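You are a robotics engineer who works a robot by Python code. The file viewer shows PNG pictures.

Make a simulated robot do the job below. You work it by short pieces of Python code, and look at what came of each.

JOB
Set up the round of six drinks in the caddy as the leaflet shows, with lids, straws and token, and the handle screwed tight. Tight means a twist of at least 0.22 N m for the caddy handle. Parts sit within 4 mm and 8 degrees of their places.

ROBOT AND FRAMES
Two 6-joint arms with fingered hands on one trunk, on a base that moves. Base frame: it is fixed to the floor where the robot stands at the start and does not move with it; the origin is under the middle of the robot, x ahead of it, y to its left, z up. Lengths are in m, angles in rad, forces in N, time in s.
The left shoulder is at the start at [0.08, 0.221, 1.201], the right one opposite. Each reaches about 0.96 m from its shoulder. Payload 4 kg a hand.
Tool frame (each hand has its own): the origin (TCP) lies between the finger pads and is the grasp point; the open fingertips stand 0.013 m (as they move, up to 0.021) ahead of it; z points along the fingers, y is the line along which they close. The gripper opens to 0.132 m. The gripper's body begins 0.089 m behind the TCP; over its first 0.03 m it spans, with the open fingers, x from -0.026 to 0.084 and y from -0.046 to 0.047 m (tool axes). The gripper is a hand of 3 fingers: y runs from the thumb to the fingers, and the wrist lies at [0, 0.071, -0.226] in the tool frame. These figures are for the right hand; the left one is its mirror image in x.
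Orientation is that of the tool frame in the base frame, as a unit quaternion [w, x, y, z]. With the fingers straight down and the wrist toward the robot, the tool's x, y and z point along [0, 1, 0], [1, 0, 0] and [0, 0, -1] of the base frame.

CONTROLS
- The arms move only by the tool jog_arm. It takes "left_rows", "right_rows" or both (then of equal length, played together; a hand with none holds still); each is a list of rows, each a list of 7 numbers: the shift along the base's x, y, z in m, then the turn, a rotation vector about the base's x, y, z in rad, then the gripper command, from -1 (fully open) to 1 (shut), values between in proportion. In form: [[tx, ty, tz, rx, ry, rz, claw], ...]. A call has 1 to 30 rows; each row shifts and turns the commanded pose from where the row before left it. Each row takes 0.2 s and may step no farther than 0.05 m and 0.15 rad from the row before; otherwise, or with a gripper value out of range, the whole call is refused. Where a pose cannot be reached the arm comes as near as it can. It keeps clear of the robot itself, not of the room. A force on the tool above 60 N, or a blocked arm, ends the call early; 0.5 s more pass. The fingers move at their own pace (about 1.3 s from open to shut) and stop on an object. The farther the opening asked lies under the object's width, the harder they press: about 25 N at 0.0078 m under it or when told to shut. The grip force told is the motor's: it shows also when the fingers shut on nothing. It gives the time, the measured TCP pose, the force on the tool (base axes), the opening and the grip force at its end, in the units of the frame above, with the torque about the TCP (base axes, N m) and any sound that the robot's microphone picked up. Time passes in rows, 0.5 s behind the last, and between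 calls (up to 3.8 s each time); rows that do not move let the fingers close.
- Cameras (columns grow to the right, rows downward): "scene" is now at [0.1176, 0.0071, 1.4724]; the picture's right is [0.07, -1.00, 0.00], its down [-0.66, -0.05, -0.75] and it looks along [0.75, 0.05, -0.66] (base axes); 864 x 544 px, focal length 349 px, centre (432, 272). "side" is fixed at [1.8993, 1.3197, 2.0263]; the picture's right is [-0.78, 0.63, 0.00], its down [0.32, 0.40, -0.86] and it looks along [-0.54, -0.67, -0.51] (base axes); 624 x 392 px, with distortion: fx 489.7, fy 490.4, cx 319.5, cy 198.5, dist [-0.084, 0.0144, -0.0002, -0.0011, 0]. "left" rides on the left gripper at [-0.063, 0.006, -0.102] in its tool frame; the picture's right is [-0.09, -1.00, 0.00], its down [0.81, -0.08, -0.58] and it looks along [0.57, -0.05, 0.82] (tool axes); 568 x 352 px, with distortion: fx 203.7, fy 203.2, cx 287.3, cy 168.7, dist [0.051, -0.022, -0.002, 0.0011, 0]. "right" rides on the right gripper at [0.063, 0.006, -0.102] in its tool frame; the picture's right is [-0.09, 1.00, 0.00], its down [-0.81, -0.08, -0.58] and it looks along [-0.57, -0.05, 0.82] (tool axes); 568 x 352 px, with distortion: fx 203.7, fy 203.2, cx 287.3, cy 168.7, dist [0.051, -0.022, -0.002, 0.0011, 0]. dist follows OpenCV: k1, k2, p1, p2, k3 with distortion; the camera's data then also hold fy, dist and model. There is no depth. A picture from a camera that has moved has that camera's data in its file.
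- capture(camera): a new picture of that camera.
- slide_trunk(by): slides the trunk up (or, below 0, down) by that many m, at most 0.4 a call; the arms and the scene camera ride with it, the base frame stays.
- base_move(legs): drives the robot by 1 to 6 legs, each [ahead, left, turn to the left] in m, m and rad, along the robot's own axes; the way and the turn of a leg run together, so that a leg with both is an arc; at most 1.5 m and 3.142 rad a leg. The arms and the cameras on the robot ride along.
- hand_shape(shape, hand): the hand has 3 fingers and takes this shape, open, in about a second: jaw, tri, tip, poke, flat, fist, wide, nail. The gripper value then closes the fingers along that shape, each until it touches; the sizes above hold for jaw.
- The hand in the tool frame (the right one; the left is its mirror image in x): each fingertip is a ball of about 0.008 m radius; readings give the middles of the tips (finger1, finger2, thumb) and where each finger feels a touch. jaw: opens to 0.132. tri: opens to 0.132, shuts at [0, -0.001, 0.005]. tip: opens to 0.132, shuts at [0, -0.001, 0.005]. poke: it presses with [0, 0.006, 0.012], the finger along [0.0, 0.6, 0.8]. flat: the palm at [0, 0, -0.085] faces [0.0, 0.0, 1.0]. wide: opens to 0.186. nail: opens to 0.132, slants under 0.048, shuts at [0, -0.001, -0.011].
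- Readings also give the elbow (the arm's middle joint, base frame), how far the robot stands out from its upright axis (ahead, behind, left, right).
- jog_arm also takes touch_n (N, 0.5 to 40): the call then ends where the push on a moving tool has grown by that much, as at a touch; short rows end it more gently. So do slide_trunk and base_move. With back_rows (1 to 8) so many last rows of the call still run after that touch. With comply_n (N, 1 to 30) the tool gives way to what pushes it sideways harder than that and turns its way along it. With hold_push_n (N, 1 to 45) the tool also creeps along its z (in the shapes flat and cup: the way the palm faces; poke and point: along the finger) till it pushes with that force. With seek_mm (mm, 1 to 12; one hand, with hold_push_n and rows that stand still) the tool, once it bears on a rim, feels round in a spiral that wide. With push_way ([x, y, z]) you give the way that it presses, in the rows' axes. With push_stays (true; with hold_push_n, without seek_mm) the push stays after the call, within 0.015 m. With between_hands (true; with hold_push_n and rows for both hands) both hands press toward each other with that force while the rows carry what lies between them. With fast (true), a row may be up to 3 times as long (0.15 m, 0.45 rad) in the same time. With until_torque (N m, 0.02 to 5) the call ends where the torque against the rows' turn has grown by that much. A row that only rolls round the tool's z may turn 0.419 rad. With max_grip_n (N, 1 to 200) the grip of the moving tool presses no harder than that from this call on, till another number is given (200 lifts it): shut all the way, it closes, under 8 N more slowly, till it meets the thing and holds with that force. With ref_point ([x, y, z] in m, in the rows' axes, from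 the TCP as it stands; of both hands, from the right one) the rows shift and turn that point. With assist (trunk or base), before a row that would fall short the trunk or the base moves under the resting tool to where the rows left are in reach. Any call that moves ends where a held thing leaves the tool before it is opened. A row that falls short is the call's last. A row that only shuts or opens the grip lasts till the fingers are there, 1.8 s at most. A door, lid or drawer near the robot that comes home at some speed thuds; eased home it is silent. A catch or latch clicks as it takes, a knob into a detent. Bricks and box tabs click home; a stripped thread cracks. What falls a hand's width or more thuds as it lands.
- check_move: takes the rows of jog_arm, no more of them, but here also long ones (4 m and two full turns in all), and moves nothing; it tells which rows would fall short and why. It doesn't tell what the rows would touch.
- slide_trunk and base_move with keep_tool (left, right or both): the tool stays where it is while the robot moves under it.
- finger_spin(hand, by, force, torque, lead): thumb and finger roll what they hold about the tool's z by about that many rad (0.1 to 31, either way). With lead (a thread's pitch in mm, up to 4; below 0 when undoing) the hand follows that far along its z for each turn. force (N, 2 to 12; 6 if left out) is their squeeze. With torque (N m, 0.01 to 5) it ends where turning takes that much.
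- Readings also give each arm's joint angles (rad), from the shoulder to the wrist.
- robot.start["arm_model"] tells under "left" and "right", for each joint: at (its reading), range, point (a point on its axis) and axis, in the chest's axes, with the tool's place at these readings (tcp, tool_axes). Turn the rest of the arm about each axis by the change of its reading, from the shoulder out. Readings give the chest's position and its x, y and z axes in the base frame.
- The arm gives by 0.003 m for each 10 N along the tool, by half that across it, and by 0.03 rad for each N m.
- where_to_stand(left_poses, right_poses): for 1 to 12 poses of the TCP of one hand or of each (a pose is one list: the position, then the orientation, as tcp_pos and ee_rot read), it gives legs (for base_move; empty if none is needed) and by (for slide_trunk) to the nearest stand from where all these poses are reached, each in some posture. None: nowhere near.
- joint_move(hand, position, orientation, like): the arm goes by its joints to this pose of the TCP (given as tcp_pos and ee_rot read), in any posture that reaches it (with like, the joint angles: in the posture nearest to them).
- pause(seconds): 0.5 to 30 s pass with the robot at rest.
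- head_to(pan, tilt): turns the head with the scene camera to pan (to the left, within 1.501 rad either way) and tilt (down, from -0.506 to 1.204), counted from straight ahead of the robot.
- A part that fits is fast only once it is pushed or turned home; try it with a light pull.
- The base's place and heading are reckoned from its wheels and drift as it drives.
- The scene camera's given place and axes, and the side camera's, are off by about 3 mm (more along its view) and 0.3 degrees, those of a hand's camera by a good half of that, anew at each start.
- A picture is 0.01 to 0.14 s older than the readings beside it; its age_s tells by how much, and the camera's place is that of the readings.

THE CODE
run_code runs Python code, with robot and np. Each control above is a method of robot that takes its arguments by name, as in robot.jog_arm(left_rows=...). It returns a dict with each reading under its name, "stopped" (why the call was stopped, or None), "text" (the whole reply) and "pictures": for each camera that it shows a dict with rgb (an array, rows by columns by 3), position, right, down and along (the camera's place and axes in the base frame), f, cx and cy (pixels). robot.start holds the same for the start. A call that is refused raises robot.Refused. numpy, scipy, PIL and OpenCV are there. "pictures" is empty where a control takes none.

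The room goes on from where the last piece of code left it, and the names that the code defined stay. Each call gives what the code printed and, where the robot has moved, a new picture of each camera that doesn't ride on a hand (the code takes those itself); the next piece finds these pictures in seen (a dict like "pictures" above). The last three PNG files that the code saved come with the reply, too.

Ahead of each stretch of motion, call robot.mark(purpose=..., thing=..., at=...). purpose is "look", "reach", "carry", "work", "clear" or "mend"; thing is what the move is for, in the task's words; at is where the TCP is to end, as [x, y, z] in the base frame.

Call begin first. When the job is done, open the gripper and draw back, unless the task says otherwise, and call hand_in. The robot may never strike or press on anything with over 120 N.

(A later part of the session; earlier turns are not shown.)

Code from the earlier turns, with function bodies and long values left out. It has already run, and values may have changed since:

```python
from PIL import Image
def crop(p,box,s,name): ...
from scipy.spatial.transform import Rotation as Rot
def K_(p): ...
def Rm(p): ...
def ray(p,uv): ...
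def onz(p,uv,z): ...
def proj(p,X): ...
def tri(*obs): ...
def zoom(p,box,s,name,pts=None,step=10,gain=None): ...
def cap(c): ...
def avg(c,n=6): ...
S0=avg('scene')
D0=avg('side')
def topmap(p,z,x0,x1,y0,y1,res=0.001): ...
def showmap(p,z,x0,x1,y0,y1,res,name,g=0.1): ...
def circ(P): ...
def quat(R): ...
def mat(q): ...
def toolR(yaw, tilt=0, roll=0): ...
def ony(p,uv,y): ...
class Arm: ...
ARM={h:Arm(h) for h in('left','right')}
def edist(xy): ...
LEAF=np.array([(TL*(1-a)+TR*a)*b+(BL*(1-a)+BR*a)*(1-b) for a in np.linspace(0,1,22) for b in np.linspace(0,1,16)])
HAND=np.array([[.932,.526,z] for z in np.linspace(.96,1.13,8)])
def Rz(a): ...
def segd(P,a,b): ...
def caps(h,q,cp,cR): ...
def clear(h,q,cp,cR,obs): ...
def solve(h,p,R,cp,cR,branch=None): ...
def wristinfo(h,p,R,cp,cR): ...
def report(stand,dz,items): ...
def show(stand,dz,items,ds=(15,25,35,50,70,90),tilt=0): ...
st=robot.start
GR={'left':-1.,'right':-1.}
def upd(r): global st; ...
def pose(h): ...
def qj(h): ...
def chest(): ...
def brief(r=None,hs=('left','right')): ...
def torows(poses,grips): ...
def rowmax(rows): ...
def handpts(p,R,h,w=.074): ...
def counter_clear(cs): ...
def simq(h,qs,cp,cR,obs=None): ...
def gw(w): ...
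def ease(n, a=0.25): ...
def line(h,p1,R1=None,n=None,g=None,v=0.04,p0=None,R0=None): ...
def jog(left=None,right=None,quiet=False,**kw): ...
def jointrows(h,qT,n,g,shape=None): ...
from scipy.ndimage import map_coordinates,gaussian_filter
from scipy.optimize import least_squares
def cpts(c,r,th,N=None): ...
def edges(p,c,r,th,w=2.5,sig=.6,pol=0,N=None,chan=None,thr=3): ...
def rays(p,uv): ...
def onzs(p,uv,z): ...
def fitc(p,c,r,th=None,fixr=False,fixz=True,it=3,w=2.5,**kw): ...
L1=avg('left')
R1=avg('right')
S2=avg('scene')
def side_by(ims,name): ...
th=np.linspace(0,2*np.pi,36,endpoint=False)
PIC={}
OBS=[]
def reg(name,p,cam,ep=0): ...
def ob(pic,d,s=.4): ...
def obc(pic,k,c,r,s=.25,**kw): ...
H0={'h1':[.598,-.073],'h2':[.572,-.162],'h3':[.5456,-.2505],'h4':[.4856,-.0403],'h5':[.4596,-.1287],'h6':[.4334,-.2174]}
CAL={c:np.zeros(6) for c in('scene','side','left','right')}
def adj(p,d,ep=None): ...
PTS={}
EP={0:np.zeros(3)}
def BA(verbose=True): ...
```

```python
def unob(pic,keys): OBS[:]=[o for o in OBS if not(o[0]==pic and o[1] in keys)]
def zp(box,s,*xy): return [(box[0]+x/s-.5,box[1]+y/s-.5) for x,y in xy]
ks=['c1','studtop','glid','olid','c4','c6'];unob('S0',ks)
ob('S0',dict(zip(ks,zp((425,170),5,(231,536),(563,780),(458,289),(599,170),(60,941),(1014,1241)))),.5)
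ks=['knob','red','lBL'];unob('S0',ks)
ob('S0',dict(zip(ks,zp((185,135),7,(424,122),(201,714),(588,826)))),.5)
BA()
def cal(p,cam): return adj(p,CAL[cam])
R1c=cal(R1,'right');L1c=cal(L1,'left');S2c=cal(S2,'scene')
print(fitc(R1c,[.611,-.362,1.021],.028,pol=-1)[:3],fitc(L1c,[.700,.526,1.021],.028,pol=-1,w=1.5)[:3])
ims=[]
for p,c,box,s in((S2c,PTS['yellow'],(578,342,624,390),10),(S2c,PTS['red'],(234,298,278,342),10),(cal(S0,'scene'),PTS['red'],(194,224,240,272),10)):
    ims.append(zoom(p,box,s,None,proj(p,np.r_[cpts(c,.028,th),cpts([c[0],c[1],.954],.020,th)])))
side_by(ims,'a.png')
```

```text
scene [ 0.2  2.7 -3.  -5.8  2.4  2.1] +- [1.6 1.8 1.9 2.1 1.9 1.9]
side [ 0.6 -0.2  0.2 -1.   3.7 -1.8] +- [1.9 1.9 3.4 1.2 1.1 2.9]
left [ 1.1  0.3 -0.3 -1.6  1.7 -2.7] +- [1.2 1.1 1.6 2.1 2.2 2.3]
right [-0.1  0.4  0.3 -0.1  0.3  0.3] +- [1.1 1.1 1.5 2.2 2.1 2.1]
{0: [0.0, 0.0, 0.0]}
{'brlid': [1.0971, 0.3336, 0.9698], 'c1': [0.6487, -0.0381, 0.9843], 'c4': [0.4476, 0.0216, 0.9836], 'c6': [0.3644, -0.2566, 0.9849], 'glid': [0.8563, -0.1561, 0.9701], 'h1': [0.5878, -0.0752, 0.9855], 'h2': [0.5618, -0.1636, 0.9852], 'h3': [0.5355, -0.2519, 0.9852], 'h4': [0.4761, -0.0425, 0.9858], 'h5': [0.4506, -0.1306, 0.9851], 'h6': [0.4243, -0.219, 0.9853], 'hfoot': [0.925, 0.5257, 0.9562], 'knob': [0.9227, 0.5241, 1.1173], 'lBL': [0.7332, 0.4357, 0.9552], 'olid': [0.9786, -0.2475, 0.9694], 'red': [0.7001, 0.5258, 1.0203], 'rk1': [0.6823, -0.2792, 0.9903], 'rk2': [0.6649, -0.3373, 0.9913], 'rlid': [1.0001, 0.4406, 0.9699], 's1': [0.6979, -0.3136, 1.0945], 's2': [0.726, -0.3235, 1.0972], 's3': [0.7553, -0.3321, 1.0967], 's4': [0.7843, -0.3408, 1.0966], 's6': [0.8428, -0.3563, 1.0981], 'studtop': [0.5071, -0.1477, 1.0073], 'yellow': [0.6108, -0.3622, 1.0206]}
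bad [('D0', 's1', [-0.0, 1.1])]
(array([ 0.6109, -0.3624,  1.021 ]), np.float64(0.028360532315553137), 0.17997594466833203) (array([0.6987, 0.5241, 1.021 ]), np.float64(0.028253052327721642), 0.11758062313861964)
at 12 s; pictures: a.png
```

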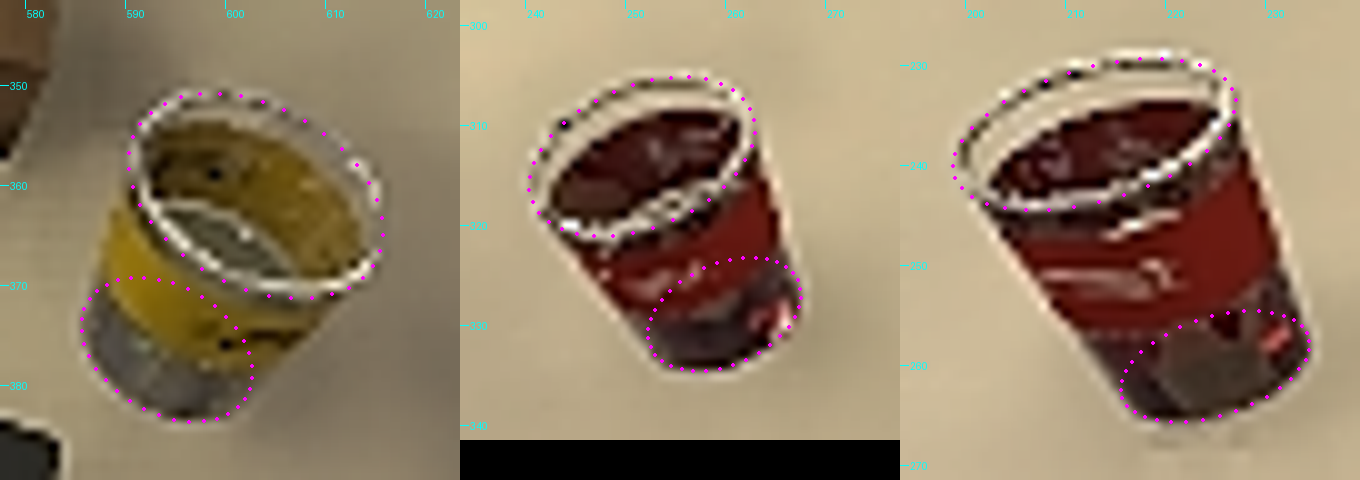

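```python
ZT=.954;ZG=1.014
robot.mark(purpose='reach',thing='red cup and yellow cup',at=[.699,.5245,ZG])
def spline(h,wps,n=None,g=None,v=.04,w=.12,a=.25,start=None,blend=None):
    # smooth path through waypoints [(p,R or None)], corners rounded
    p0,R0=start or pose(h);P=[np.array(p0,float)];Rs=[R0]
    for p,R in wps:P.append(np.array(p,float));Rs.append(Rs[-1] if R is None else R)
    X=np.array([np.r_[p,Rot.from_matrix(R@R0.T).as_rotvec()] for p,R in zip(P,Rs)])
    cost=lambda d:max(np.linalg.norm(d[:3])/v,np.linalg.norm(d[3:])/w,1e-6)
    pts=[X[0]]
    for i in range(1,len(X)-1):
        la,lb=np.linalg.norm((X[i]-X[i-1])[:3]),np.linalg.norm((X[i+1]-X[i])[:3]);b=blend or .03
        A=X[i]+(X[i-1]-X[i])*min(.5,b/max(la,1e-6));B=X[i]+(X[i+1]-X[i])*min(.5,b/max(lb,1e-6))
        pts+=[(1-t)**2*A+2*t*(1-t)*X[i]+t*t*B for t in np.linspace(0,1,12)]
    pts.append(X[-1]);pts=np.array(pts);s=np.r_[0,np.cumsum([cost(d) for d in np.diff(pts,axis=0)])]
    if n is None:n=int(max(2,np.ceil(s[-1]/(1-a))))
    u=ease(n,a)*s[-1];Y=np.stack([np.interp(u,s,pts[:,k]) for k in range(6)],1)
    ps=[(y[:3],Rot.from_rotvec(y[3:]).as_matrix()@R0) for y in Y]
    return torows(ps,[GR[h] if g is None else g]*n)
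def Y(d): return toolR(np.radians(d))
lr=spline('left',[([.699,.5245,ZG],Y(-15))],n=7,g=gw(.082))
rr=spline('right',[([.611,-.3623,1.10],Y(45)),([.611,-.3623,ZG],Y(52))],n=7,g=gw(.082))
print(rowmax(lr),rowmax(rr))
jog(left=lr,right=rr)
L2=avg('left');R2=avg('right');S3=avg('scene')
print(st['left_fingertips'],st['right_fingertips'])
side_by([zoom(L2,(150,70,420,290),2.6,None,step=20),zoom(R2,(150,70,420,290),2.6,None,step=20)],'a.png')
for p,c,k in((L2,'left','red'),(R2,'right','yellow')):
    pc=cal(p,c);c0,r0,m,e=fitc(pc,PTS[k],.028,pol=-1,w=5);print(k,c0,r0,m,pose(c)[1].T@(c0-pose(c)[0]))
```

```text
(np.float64(0.021), np.float64(0.001)) (np.float64(0.028), np.float64(0.084))
t 13.6 stopped: None | base [-0.0019, -0.0013, -0.002] chest z 1.4512
  left [0.6979, 0.5246, 1.0146] yaw -15.0 z [-0.002 -0.001 -1.   ] F [-0.2, 1.5, 0.5] T [0.01, 0.0, -0.06] w 0.081 g 0.1 q [ 0.532  0.785  0.988  0.499 -1.279  2.323]
  right [0.6094, -0.3639, 1.0162] yaw 51.9 z [-0.003 -0.003 -1.   ] F [-0.1, 0.0, 0.8] T [0.0, -0.01, 0.02] w 0.0822 g 0.1 q [ 0.389  0.449  1.571 -2.466  1.747 -1.08 ]
  + left joints allow a turn about the tool's z of [0.698, -0.524]
  + right joints allow a turn about the tool's z of [0.698, -0.524]
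[[-0.0123, 0.0492, 0.0048], [0.0123, 0.0493, 0.0052], [0.0006, -0.0493, 0.0041]] [[0.0129, 0.0488, 0.0052], [-0.0124, 0.049, 0.0046], [-0.0006, -0.0499, 0.0037]]
red [0.6994 0.5277 1.0203] 0.026325848176698082 0.19294918647367632 [-0.0034 -0.0006 -0.0057]
yellow [ 0.6101 -0.3616  1.0206] 0.028205477910083945 0.10500097849847068 [-0.0008 -0.0023 -0.0044]
at 14 s; pictures: scene, side, a.png
```

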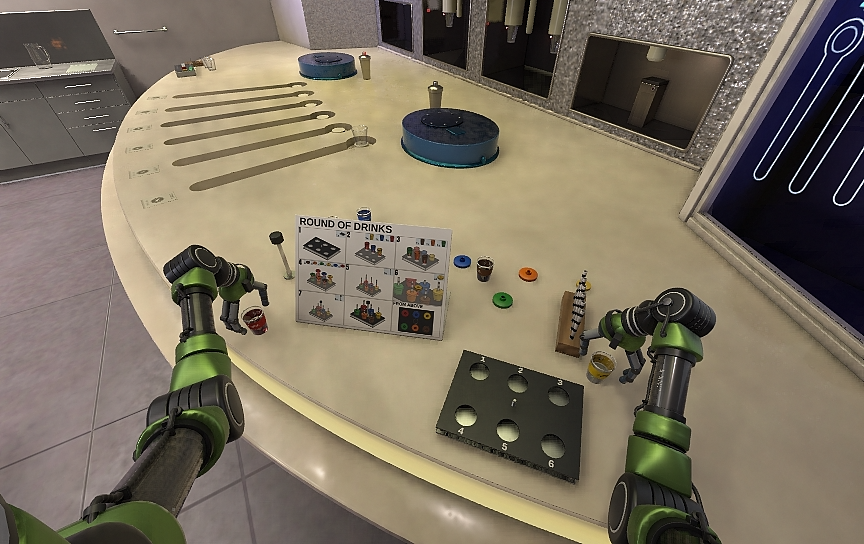

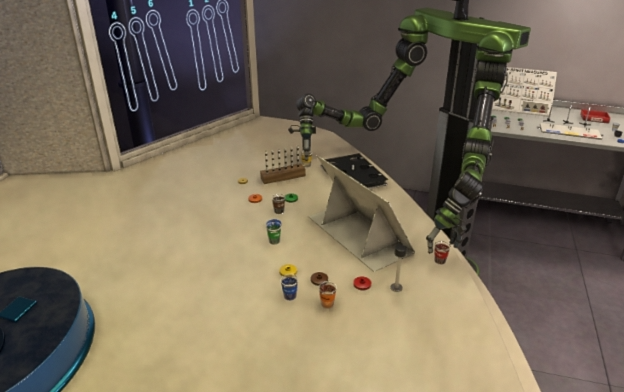

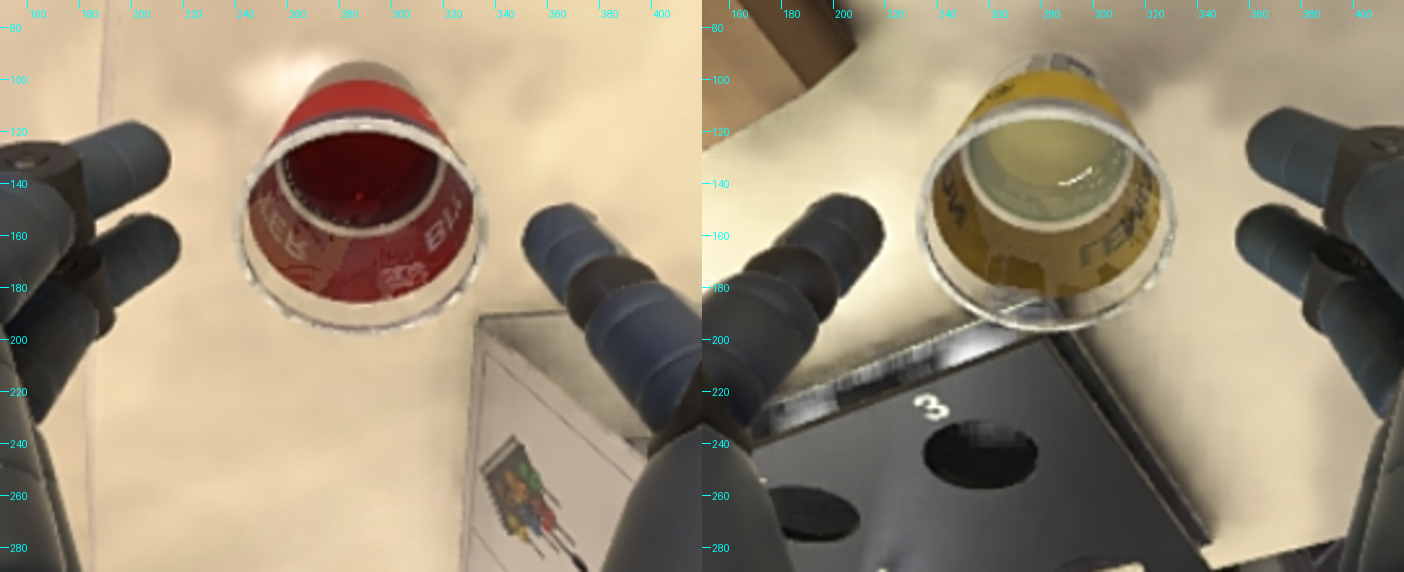

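```python
MNT={}
for h,p in(('left',robot.start['pictures']['left']),('right',robot.start['pictures']['right'])):
    R=mat(robot.start[h+'_ee_rot']);t=np.array(robot.start[h+'_tcp_pos']);print(h,R.T@(p['position']-t),(R.T@Rm(p)).T.round(4).tolist())
for h,p in(('left',L1),('right',R1),('left',L2),('right',R2)): print(h,p['position'],p['along'])
for h,p in(('left',L2),('right',R2)):
    t,R=pose(h);print(h,R.T@(p['position']-t),(R.T@Rm(p)).T.round(4).tolist())
print(robot.capture(camera='right')['text'])
def ptsfit(p,uv,z,r0=.028):
    P=onzs(p,uv,z);c,r=circ(P);return c,r
print(ptsfit(cal(L2,'left'),zp((150,70),2.6,(232,235),(487,232),(362,116),(365,333),(262,148),(462,148),(272,300),(455,295)),1.021))
zoom(L2,(225,85,350,210),8,'a.png',proj(cal(L2,'left'),np.r_[cpts([.6987,.5241,1.021],.0283,th),cpts([.6987,.5241,.954],.0205,th)]))
zoom(R2,(220,80,345,210),8,'b.png',proj(cal(R2,'right'),np.r_[cpts([.6105,-.362,1.021],.0283,th),cpts([.6105,-.362,.954],.0205,th)]))
```

```text
left [-0.0621  0.0051 -0.101 ] [[-0.0925, -0.9957, -0.0016], [0.8142, -0.0747, -0.5758], [0.5732, -0.0546, 0.8176]]
right [ 0.0632  0.0062 -0.1036] [[-0.0933, 0.9956, 0.0008], [-0.8134, -0.0757, -0.5767], [-0.5741, -0.0544, 0.8169]]
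left [0.7106 0.5837 1.2345] [-0.0984 -0.5671 -0.8177]
right [ 0.6388 -0.4201  1.2423] [-0.2465  0.5166 -0.8199]
left [0.7086 0.5897 1.117 ] [-0.1002 -0.5675 -0.8172]
right [ 0.6539 -0.4066  1.1178] [-0.4195  0.3905 -0.8194]
left [-0.0655  0.0066 -0.1025] [[-0.0909, -0.9959, 0.002], [0.8146, -0.0755, -0.5751], [0.5728, -0.0506, 0.8181]]
right [ 0.0613  0.0066 -0.1016] [[-0.093, 0.9957, -0.001], [-0.816, -0.0768, -0.573], [-0.5706, -0.0524, 0.8196]]
taken
(array([0.6993, 0.5276]), np.float64(0.027707641466675807))
at 14 s; pictures: a.png, b.png
```

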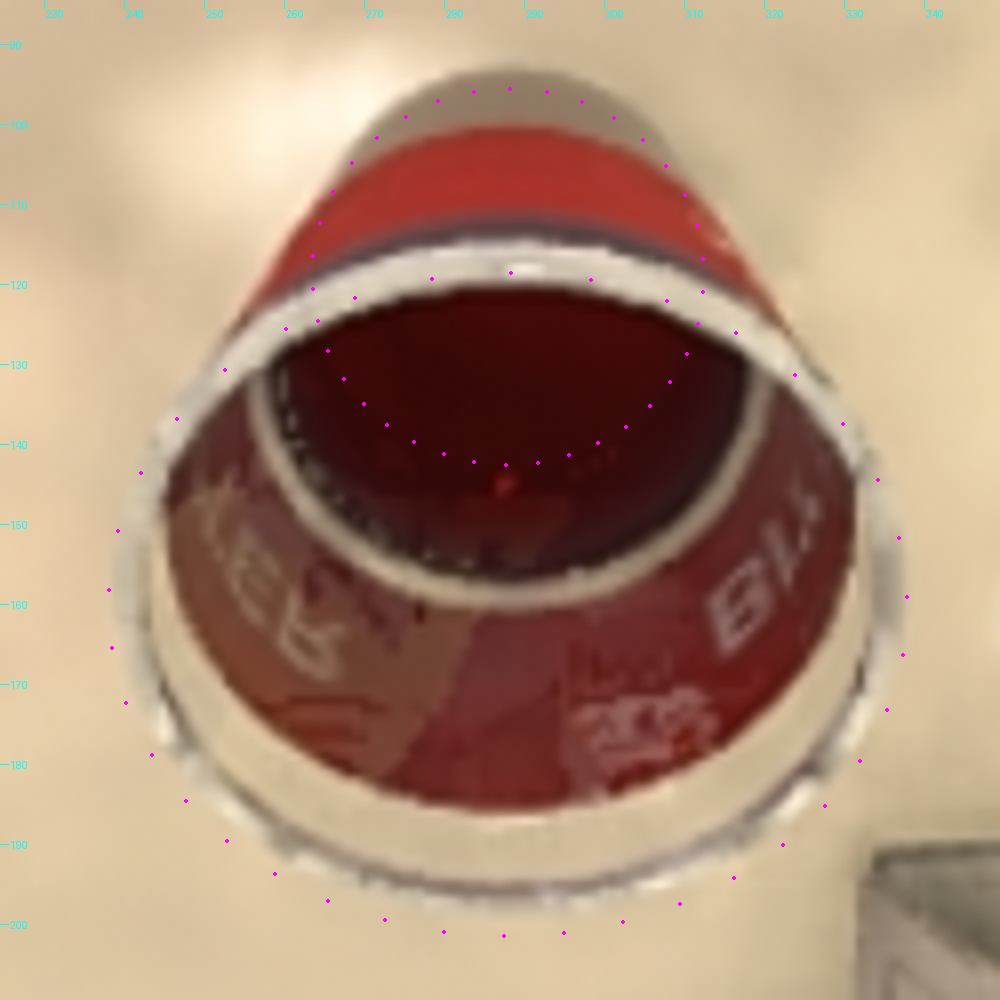

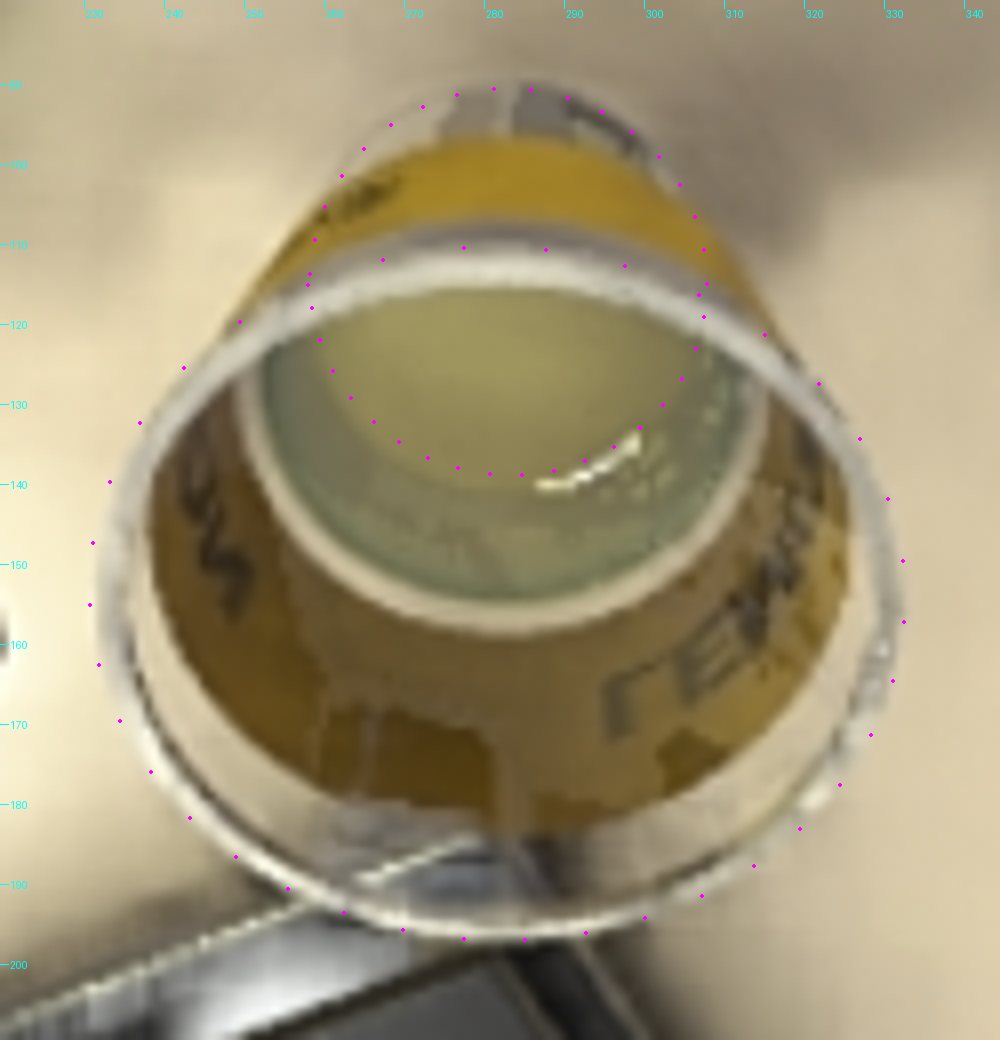

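```python
def orth(R): U,_,V=np.linalg.svd(R);return U@V
MNT={'left':(np.array([-.063,.006,-.102]),orth(np.array([[-.0925,-.9957,0],[.8143,-.0756,-.5755],[.573,-.0532,.8178]]).T)),
     'right':(np.array([.063,.006,-.102]),orth(np.array([[-.0925,.9957,0],[-.8143,-.0756,-.5755],[-.573,-.0532,.8178]]).T))}
def atpose(p,h,t,R,c=True):
    q=dict(p);q['position']=t+R@MNT[h][0];q['right'],q['down'],q['along']=(R@MNT[h][1]).T
    return adj(q,CAL[h]) if c else q
def campose(p,h):
    R=Rm(p)@MNT[h][1].T;return np.array(p['position'])-R@MNT[h][0],R
def fused(p,h):
    t1,R1_=pose(h);t2,R2_=campose(p,h);return (t1+t2)/2,orth(R1_+R2_)
def hp(h,n=6):
    p=avg(h,n);t,R=fused(p,h);q=atpose(p,h,t,R);q['t']=t;q['R']=R;q['raw']=atpose(p,h,t,R,False);return q
def still(h,n=1,g=None): return [[0,0,0,0,0,0,GR[h] if g is None else g]]*n
print(fused(L2,'left')[0],fused(R2,'right')[0])
robot.mark(purpose='reach',thing='red cup and yellow cup',at=[.699,.525,ZG])
jog(left=[[.0005,.001,0,0,0,0,gw(.07)]]+still('left',1,1.),right=[[.0015,.002,-.0015,0,0,0,gw(.07)]]+still('right',1,1.),max_grip_n=12)
print(st['text'])
L3=hp('left');R3=hp('right')
side_by([zoom(L3,(200,70,380,230),3.9,None,step=20),zoom(R3,(200,70,380,230),3.9,None,step=20)],'a.png')
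```

```text
[0.6978 0.5259 1.0148] [ 0.6086 -0.3638  1.0159]
t 15.7 stopped: None | base [-0.0019, -0.0013, -0.002] chest z 1.4512
  left [0.6994, 0.5265, 1.014] yaw -15.0 z [-0.002 -0.001 -1.   ] F [0.0, 0.3, 0.3] T [0.0, 0.02, 0.01] w 0.0445 g 12.4 q [ 0.534  0.787  0.981  0.501 -1.276  2.32 ]
  right [0.6105, -0.362, 1.0145] yaw 51.8 z [-0.003 -0.003 -1.   ] F [0.5, 0.1, 0.2] T [0.01, 0.0, -0.01] w 0.0442 g 12.1 q [ 0.386  0.45   1.564 -2.468  1.74  -1.08 ]
  + left_touch [[-0.0089, 0.026, 0.0047], [0.0096, 0.0246, 0.0051], [-0.0004, -0.0235, 0.0037]]
  + right_touch [[0.0096, 0.0251, 0.0047], [-0.0105, 0.0247, 0.0042], [-0.0008, -0.0238, 0.003]]
  + left joints allow a turn about the tool's z of [0.698, -0.524]
  + right joints allow a turn about the tool's z of [0.698, -0.524]
clock: 15.7
left_tcp_pos: [0.6994, 0.5265, 1.014]
left_ee_rot: [-0.001, -0.609, 0.793, 0.0]
left_force: [0.0, 0.3, 0.3]
left_torque: [0.0, 0.02, 0.01]
left_width: 0.0445
left_grasp_force: 12.4
left_shape: jaw
left_fingertips: [[-0.0119, 0.0308, 0.0052], [0.0124, 0.0301, 0.005], [-0.0002, -0.0299, 0.0033]]
left_touch: [[-0.0089, 0.026, 0.0047], [0.0096, 0.0246, 0.0051], [-0.0004, -0.0235, 0.0037]]
left_joint angles: [0.534, 0.787, 0.0, 0.981, 0.501, -1.276, 2.32]
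left_elbow: [0.332, 0.3692, 1.2114]
right_tcp_pos: [0.6105, -0.362, 1.0145]
right_ee_rot: [0.002, 0.945, -0.327, -0.001]
right_force: [0.5, 0.1, 0.2]
right_torque: [0.01, 0.0, -0.01]
right_width: 0.0442
right_grasp_force: 12.1
right_shape: jaw
right_fingertips: [[0.0117, 0.0298, 0.0052], [-0.0123, 0.0309, 0.0048], [0.0001, -0.0296, 0.0035]]
right_touch: [[0.0096, 0.0251, 0.0047], [-0.0105, 0.0247, 0.0042], [-0.0008, -0.0238, 0.003]]
right_joint angles: [0.386, 0.45, 0.0, 1.564, -2.468, 1.74, -1.08]
right_elbow: [0.2643, -0.2939, 1.1264]
left joints allow a turn about the tool's z of: [0.698, -0.524]
right joints allow a turn about the tool's z of: [0.698, -0.524]
trunk travel left (down, up): [-0.704, 0.136]
robot x, y, heading: [-0.0019, -0.0013, -0.002]
stands out: [0.769, 0.29, 0.616, 0.478]
chest position: [0.0044, 0.0004, 1.4512]
chest axes: [[1.0, 0.0, -0.0034], [0.0, 1.0, -0.0004], [0.0034, 0.0004, 1.0]]
head pan, tilt: [0.07, 0.723]
at 16 s; pictures: scene, side, a.png
```

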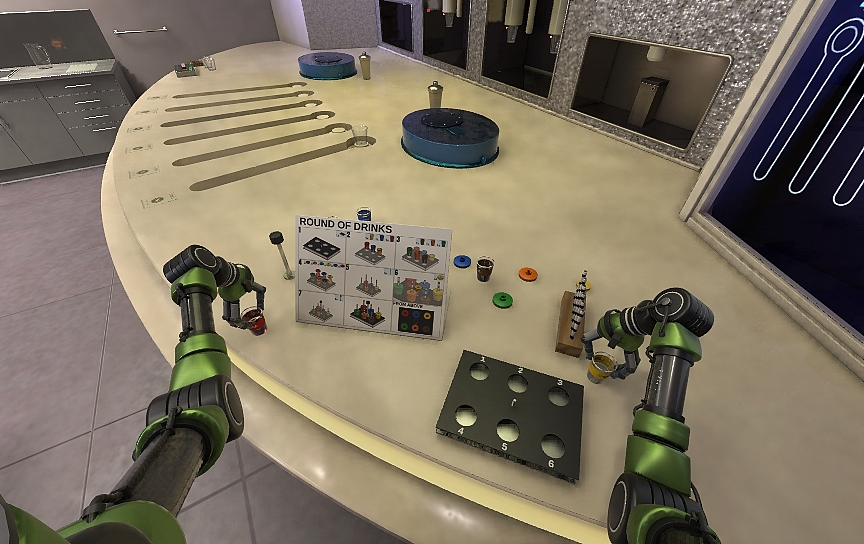

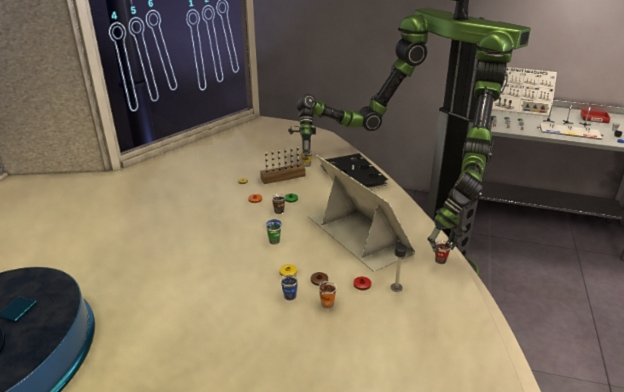

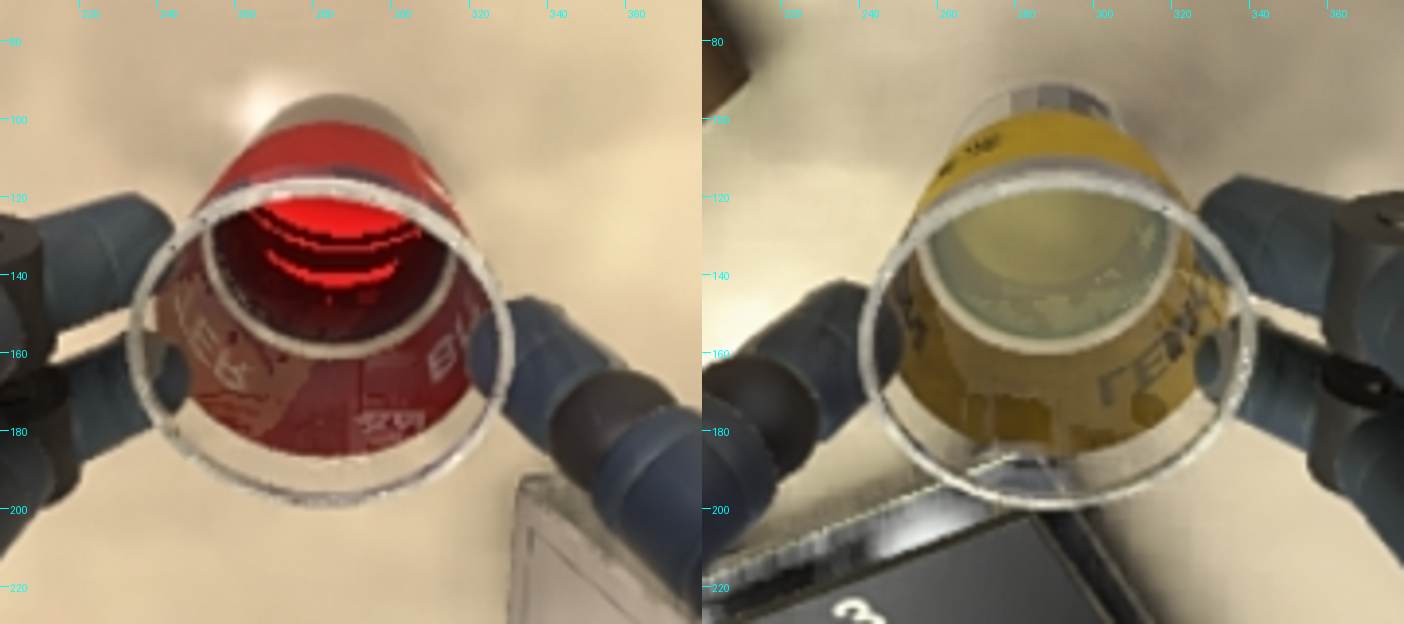

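```python
def chk(left=None,right=None):
    a={}
    if left is not None and right is not None:
        n=max(len(left),len(right));left=left+[[0]*6+[left[-1][6]]]*(n-len(left));right=right+[[0]*6+[right[-1][6]]]*(n-len(right))
    if left is not None:a['left_rows']=left
    if right is not None:a['right_rows']=right
    t=robot.check_move(**a)['text'];ok=t.startswith('every row is in reach')
    if not ok:print(t)
    return ok
def simrows(h,rows,obs=None,pr=False):
    cp,cR=chest();p,R=pose(h);q=qj(h);obs=np.r_[LEAF,HAND] if obs is None else obs;mm=9;mc=9;me=0;mk=9
    for r in rows:
        p=p+r[:3];R=Rot.from_rotvec(r[3:6]).as_matrix()@R;q,e=ARM[h].ik(cR.T@(p-cp),cR.T@R,q)
        cs=caps(h,q,cp,cR);c=min(segd(obs,a,b)-rr for a,b,rr in cs+handpts(p,R,h,.06));m=ARM[h].margin(q).min()
        mm=min(mm,m);mc=min(mc,c);me=max(me,e);mk=min(mk,min(min(a[2],b[2])-rr for a,b,rr in cs[:4]))
        if pr:print(p.round(3),q.round(2),round(c,3),round(e,4))
    print(h,len(rows),'rows',rowmax(rows),'joint margin %.2f clear %.3f ikerr %.4f arm low %.3f'%(mm,mc,me,mk),q.round(2))
h1=PTS['h1'][:2]-(Y(-62)@[0,.002,0])[:2];h3=PTS['h3'][:2]-(Y(45)@[0,.002,0])[:2]
lr=spline('left',[([.699,.526,1.075],None),([.62,.27,1.085],Y(-35)),([*h1,1.08],Y(-62)),([*h1,1.058],None)],v=.04,blend=.04)
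rr=spline('right',[([.6105,-.362,1.072],None),([*h3,1.072],Y(45)),([*h3,1.058],None)],n=14,blend=.02)
simrows('left',lr);simrows('right',rr)
if chk(lr,rr):
    robot.mark(purpose='carry',thing='red cup and yellow cup',at=[*h1,1.058])
    jog(left=lr,right=rr)
    L4=hp('left');R4=hp('right');S4=avg('scene')
    zoom(L4,(100,0,480,260),3.4,'a.png',step=20);zoom(R4,(100,0,480,260),3.4,'b.png',step=20)
```

```text
left 23 rows (np.float64(0.037), np.float64(0.051)) joint margin 0.32 clear 0.050 ikerr 0.0000 arm low 1.064 [-0.46  0.51  1.6   0.38 -1.51  2.61]
right 14 rows (np.float64(0.018), np.float64(0.016)) joint margin 0.16 clear 0.263 ikerr 0.0000 arm low 1.036 [ 0.19  0.24  2.02 -2.57  1.78 -0.71]
t 21.5 stopped: None | base [-0.0019, -0.0013, -0.002] chest z 1.4504
  left [0.5881, -0.0785, 1.0602] yaw -62.1 z [-0.     0.002 -1.   ] F [-0.5, -0.3, -1.0] T [0.02, 0.02, 0.01] w 0.0445 g 12.1 q [-0.464  0.51   1.609  0.379 -1.524  2.621]
  right [0.5392, -0.2508, 1.058] yaw 45.1 z [-0.004  0.002 -1.   ] F [-0.1, -0.7, -0.5] T [0.06, 0.01, -0.02] w 0.044 g 11.7 q [ 0.194  0.243  2.023 -2.56   1.789 -0.71 ]
  + left_touch [[-0.0089, 0.0255, 0.0042], [0.0086, 0.0247, 0.0032], [0.0001, -0.0236, 0.0026]]
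  + right_touch [[0.0102, 0.0253, 0.0048], [-0.0105, 0.0248, 0.0051], [-0.0007, -0.0246, 0.0032]]
  + left joints allow a turn about the tool's z of [1.047, -0.349]
  + right joints allow a turn about the tool's z of [0.349, -0.349]
at 21 s; pictures: scene, side, a.png, b.png
```

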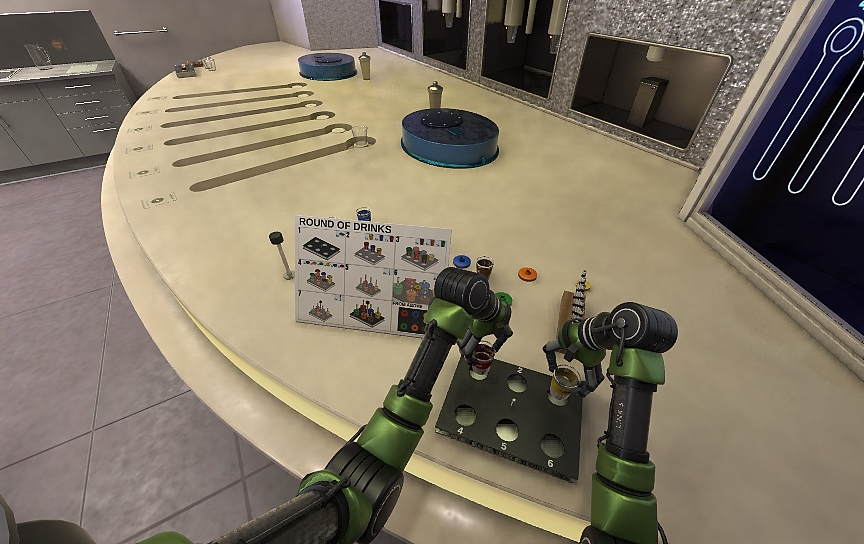

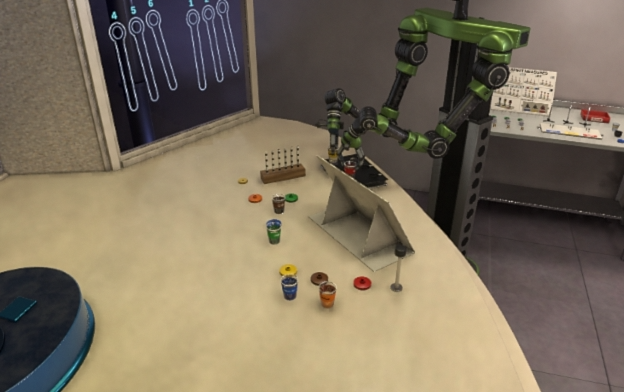

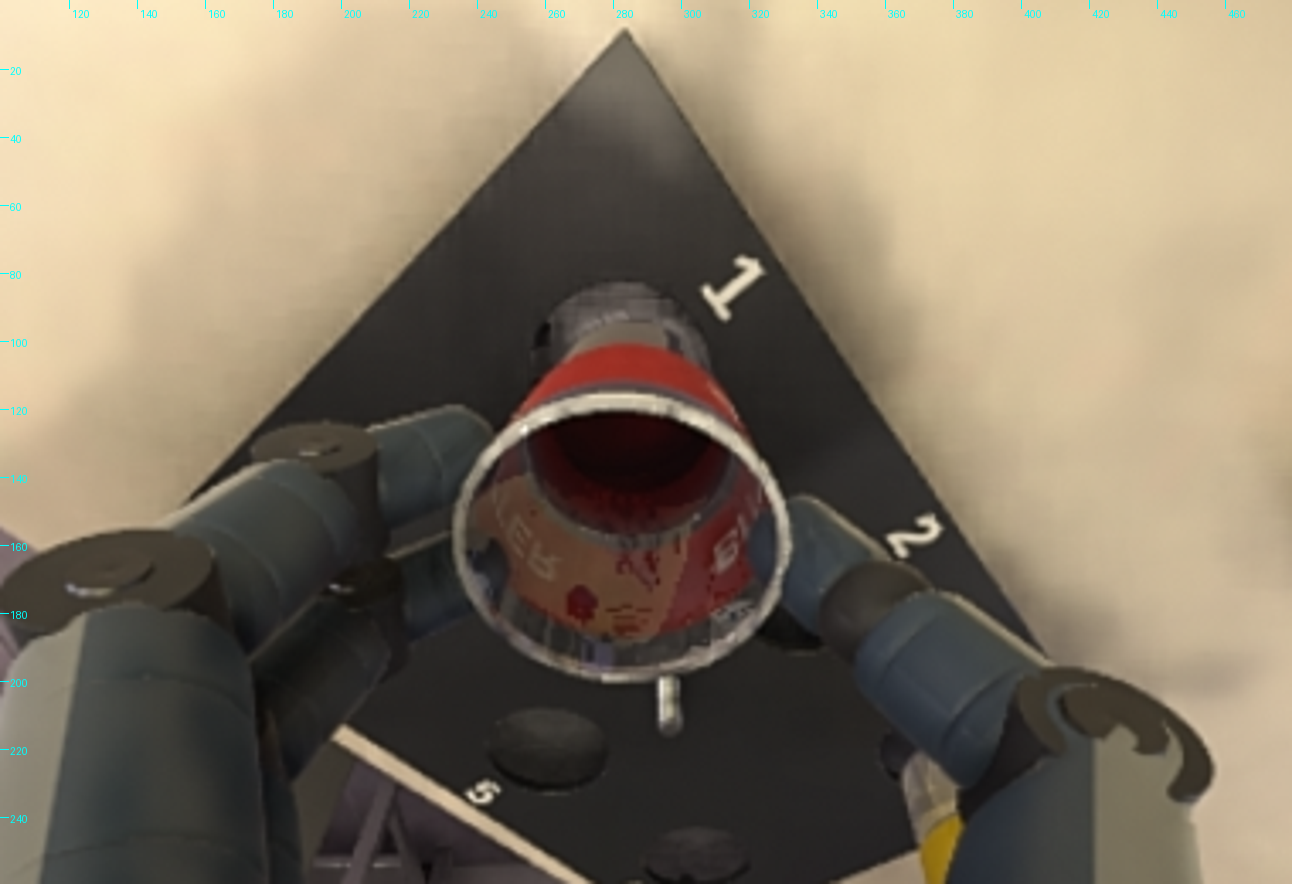

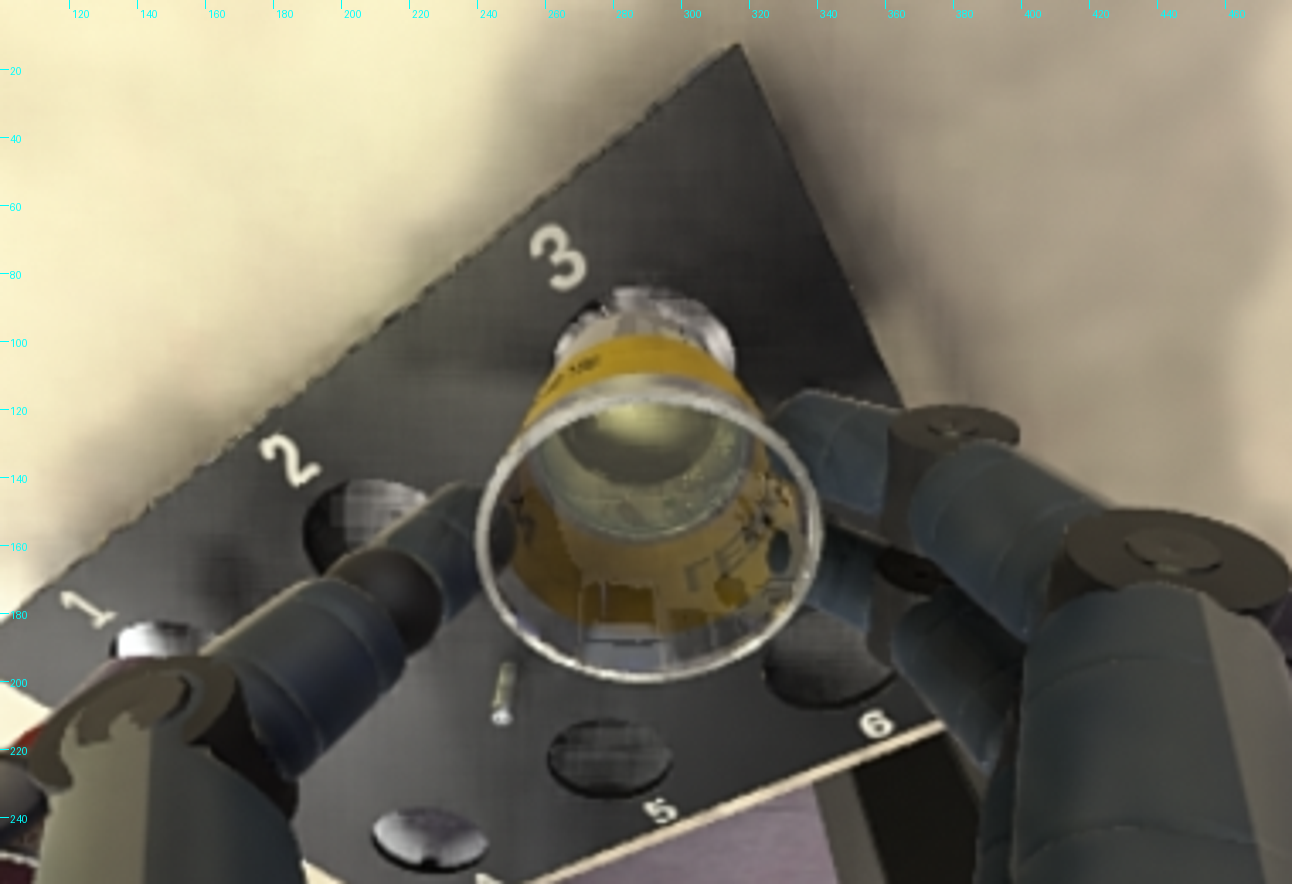

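```python
def ridge(p,c,r,N=None,th=None,w=3,sig=.7):
    th=np.linspace(0,2*np.pi,90,endpoint=False) if th is None else th
    im=gaussian_filter(p['rgb'].astype(float).min(2),sig)
    uv=proj(p,cpts(c,r,th,N));t=proj(p,cpts(c,r,th+.01,N))-uv;n=np.c_[t[:,1],-t[:,0]];n/=np.linalg.norm(n,axis=1)[:,None]
    s=np.arange(-w-3,w+3.01,.1);out=[]
    for a,b in zip(uv,n):
        q=a+s[:,None]*b;pr=map_coordinates(im,[q[:,1],q[:,0]],order=1)
        g=pr[30:-30]-np.maximum(pr[:-60],pr[60:]);i=g.argmax()
        if g[i]>12 and 0<i<len(g)-1:out.append(a+b*s[30+i])
    return np.array(out)
def rimfit(p,c,r=.0272,fixz=False,w=4):
    c=np.array(c,float)
    for k in range(3):
        e=ridge(p,c,r,w=w if k==0 else 2)
        def f(x):
            P=onzs(p,e,c[2] if fixz else x[2]);return (np.linalg.norm(P[:,:2]-x[:2],axis=1)-(x[2] if fixz else r))*1000
        s=least_squares(f,[c[0],c[1],r if fixz else c[2]],loss='cauchy',f_scale=.3,x_scale=.001);c[:2]=s.x[:2]
        if fixz:r=s.x[2]
        else:c[2]=s.x[2]
    return c,r,float(np.median(np.abs(s.fun))),len(e)
def blob(p,uv,rad=12,bright=True):
    u,v=int(round(uv[0])),int(round(uv[1]));a=p['rgb'][max(v-rad,0):v+rad+1,max(u-rad,0):u+rad+1].astype(float).mean(2)
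    m=np.clip((a-np.median(a))/(a.max()-np.median(a))-.3,0,.3);yy,xx=np.mgrid[:a.shape[0],:a.shape[1]]
    return np.array([max(u-rad,0)+(m*xx).sum()/m.sum(),max(v-rad,0)+(m*yy).sum()/m.sum()])
reg('L4',L4['raw'],'left');reg('R4',R4['raw'],'right')
ob('L4',dict(zip(['c1','studtop'],zp((100,0),3.4,(625,28),(670,724)))),.5)
ob('R4',dict(zip(['c3','studtop'],zp((100,0),3.4,(739,43),(501,716)))),.5)
for pic,p,ks in(('L4',L4,['h5','h6']),('R4',R4,['h5','h4'])):
    for k in ks:
        c,r,m,e=fitc(p,[*PTS[k][:2],.985],.024,w=4);print(pic,k,c,r,m);ob(pic,{k:proj(p,c)[0]},.4)
for pic,p,k in(('L4',L4,'h1'),('R4',R4,'h3')):
    t,R=p['t'],p['R'];cam=p['position']-t;a=np.arctan2(cam[1],cam[0])
    c,r,m,e=fitc(p,[*PTS[k][:2],.985],.0239,th=a+np.linspace(-1.5,1.5,50),w=4,fixr=True);print(pic,k,c,r,m);ob(pic,{k:proj(p,c)[0]},.4)
for pic,p,k,c0 in(('L2',L2,'red',[.6993,.5276,1.0205]),('R2',R2,'yellow',[.6105,-.362,1.0205])):
    h='left' if pic[0]=='L' else 'right';reg(pic,p,h)
ob('L2',dict(red=proj(cal(L2,'left'),[.6993,.5276,1.021])[0]));ob('R2',dict(yellow=proj(cal(R2,'right'),[.6101,-.3616,1.0206])[0]))
BA()
ims=[]
for pic,p,h,k in(('L4',L4,'left','h1'),('R4',R4,'right','h3')):
    q=adj(p['raw'],CAL[h]+PIC[pic]['d']);t,R=p['t'],p['R']
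    c,r,m,n=rimfit(q,t+R@[0,.002,-.0065],fixz=True);print(h,'rim',c,r,m,n,'tool',R.T@(c-t),'hole',PTS[k],'shift',PTS[k][:2]-c[:2])
    ims.append(zoom(q,(225,70,345,210),5.6,None,proj(q,np.r_[cpts(c,r,th),cpts(c-[0,0,.0665],.021,th),cpts(PTS[k],.0239,th)]),gain=.7))
side_by(ims,'a.png')
```

```text
L4 h5 [ 0.4478 -0.1295  0.985 ] 0.023559817360693795 0.19210909627290565
L4 h6 [ 0.4205 -0.2165  0.985 ] 0.0229142081920516 0.5208366887923359
R4 h5 [ 0.4517 -0.1297  0.985 ] 0.023609781547735978 0.25534743708520435
R4 h4 [ 0.4791 -0.0443  0.985 ] 0.021052074187313006 0.5187821182482261
L4 h1 [ 0.5848 -0.0748  0.985 ] 0.0239 0.2505700054341517
R4 h3 [ 0.5359 -0.2515  0.985 ] 0.0239 0.2960803093041281
scene [-0.5  3.4 -3.7 -5.9  2.5  3.6] +- [1.5 1.8 1.7 2.1 1.8 1.6]
side [ 0.5 -0.  -0.  -1.1  4.2 -1. ] +- [1.9 1.9 3.4 1.1 1.1 2.8]
left [ 1.8 -0.2 -1.8 -0.6  1.6 -2.8] +- [1.1 0.9 1.4 1.9 2.2 2.1]
right [ 0.6  0.7  1.  -1.1  0.9  0.2] +- [1.  1.1 1.4 2.2 2.  2. ]
{0: [0.0, 0.0, 0.0]}
{'brlid': [1.0972, 0.3346, 0.97], 'c1': [0.6476, -0.0374, 0.9838], 'c3': [0.5645, -0.3157, 0.9848], 'c4': [0.4466, 0.0225, 0.9833], 'c6': [0.363, -0.2556, 0.9844], 'glid': [0.8551, -0.1557, 0.9695], 'h1': [0.5867, -0.0748, 0.9852], 'h2': [0.5607, -0.1629, 0.9847], 'h3': [0.5342, -0.2512, 0.9846], 'h4': [0.4756, -0.0417, 0.9846], 'h5': [0.4494, -0.1297, 0.9849], 'h6': [0.4227, -0.2179, 0.9851], 'hfoot': [0.9258, 0.527, 0.9562], 'knob': [0.9229, 0.5249, 1.1172], 'lBL': [0.7334, 0.4368, 0.9548], 'olid': [0.9775, -0.2473, 0.9687], 'red': [0.7002, 0.5272, 1.0197], 'rk1': [0.6811, -0.2787, 0.9897], 'rk2': [0.6637, -0.3368, 0.9906], 'rlid': [1.0004, 0.4417, 0.9702], 's1': [0.6967, -0.3131, 1.094], 's2': [0.7249, -0.3231, 1.0967], 's3': [0.7541, -0.3317, 1.0962], 's4': [0.7831, -0.3404, 1.0961], 's6': [0.8414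, -0.3561, 1.0975], 'studtop': [0.5058, -0.1466, 1.0067], 'yellow': [0.6094, -0.3617, 1.0203]}
bad [('D0', 's1', [-0.0, 1.1])]
left rim [ 0.5876 -0.0774  1.0669] 0.02696178738271192 0.15473052708795884 88 tool [-0.0006  0.0005 -0.0065] hole [ 0.5867 -0.0748  0.9852] shift [-0.0009  0.0025]
right rim [ 0.535  -0.2516  1.0647] 0.027354195932404797 0.2109763693381693 89 tool [-0.0017  0.0025 -0.0065] hole [ 0.5342 -0.2512  0.9846] shift [-0.0008  0.0003]
at 21 s; pictures: a.png
```

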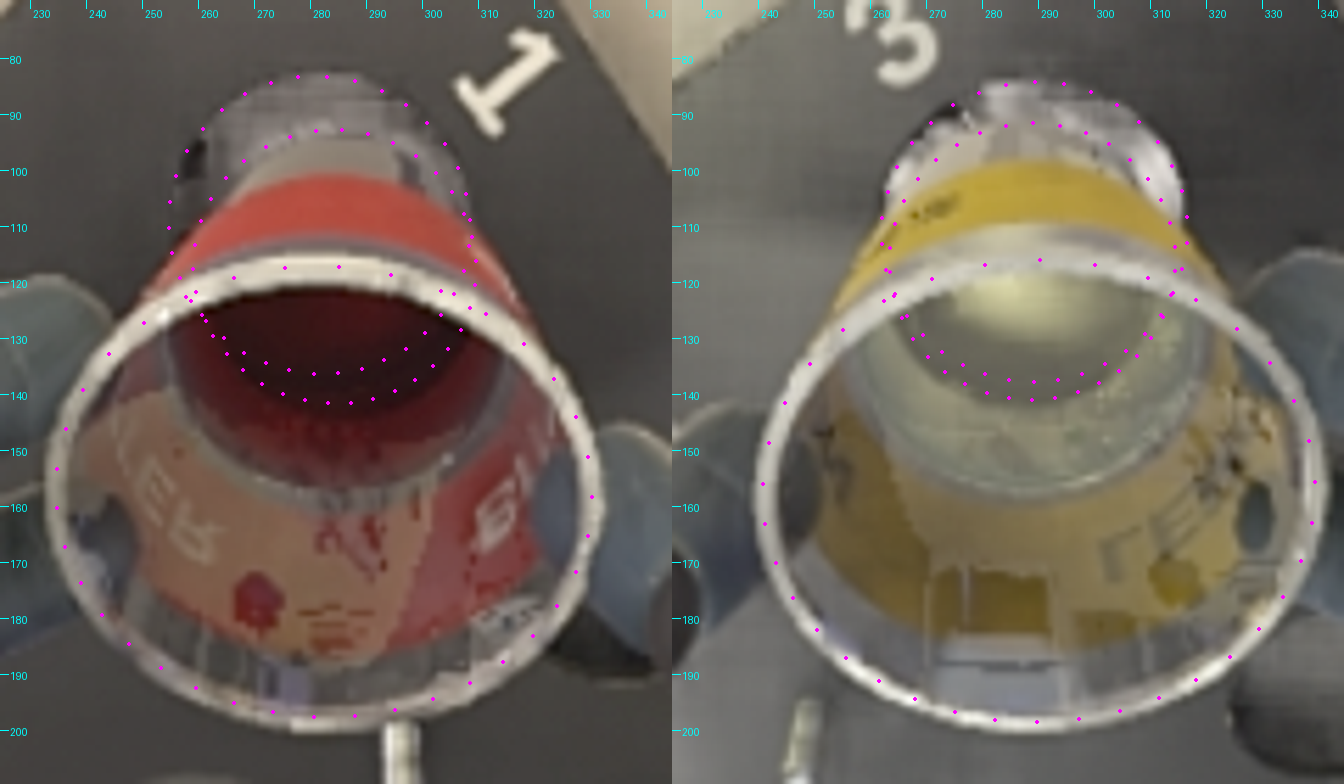

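```python
def steps(d,n,g): return [[d[0]/n,d[1]/n,d[2]/n,0,0,0,g]]*n
robot.mark(purpose='carry',thing='red cup and yellow cup',at=[.587,-.075,1.017])
jog(left=steps([-.001,.0028,-.010],2,1.)+steps([0,0,-.0355],7,1.),right=steps([-.0012,-.0001,-.008],2,1.)+steps([0,0,-.0355],7,1.),touch_n=4)
L5=hp('left');R5=hp('right')
side_by([zoom(L5,(200,70,380,230),3.9,None,step=20,gain=.7),zoom(R5,(200,70,380,230),3.9,None,step=20,gain=.7)],'a.png')
```

```text
t 23.9 stopped: stopped in row 9 (right hand): the force on the tool changed by as much as was asked; the commanded pose now lies on the row's line, as far along as the tool got | base [-0.0019, -0.0013, -0.002] chest z 1.4502
  left [0.5867, -0.0743, 1.0221] yaw -62.1 z [-0.003  0.003 -1.   ] F [-0.8, 0.5, 0.0] T [0.01, -0.01, 0.0] w 0.0448 g 11.9 q [-0.459  0.466  1.566  0.386 -1.445  2.585]
  right [0.5377, -0.2501, 1.0223] yaw 45.2 z [-0.005  0.004 -1.   ] F [0.4, 1.4, 0.6] T [-0.04, 0.03, -0.01] w 0.0444 g 12.3 q [ 0.19   0.192  1.972 -2.573  1.705 -0.763]
  + left_touch [[-0.0096, 0.0256, 0.0041], [0.0082, 0.0235, 0.004], [0.0001, -0.0243, 0.0028]]
  + right_touch [[0.0093, 0.0238, 0.0048], [-0.0105, 0.0251, 0.004], [-0.0012, -0.0239, 0.0025]]
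  + left joints allow a turn about the tool's z of [1.222, -0.349]
  + right joints allow a turn about the tool's z of [0.349, -0.524]
  + stopped in row 9 (right hand) the force on the tool changed by as much as was asked; the commanded pose now lies on the row's line, as far along as the tool got
at 24 s; pictures: scene, side, a.png
```

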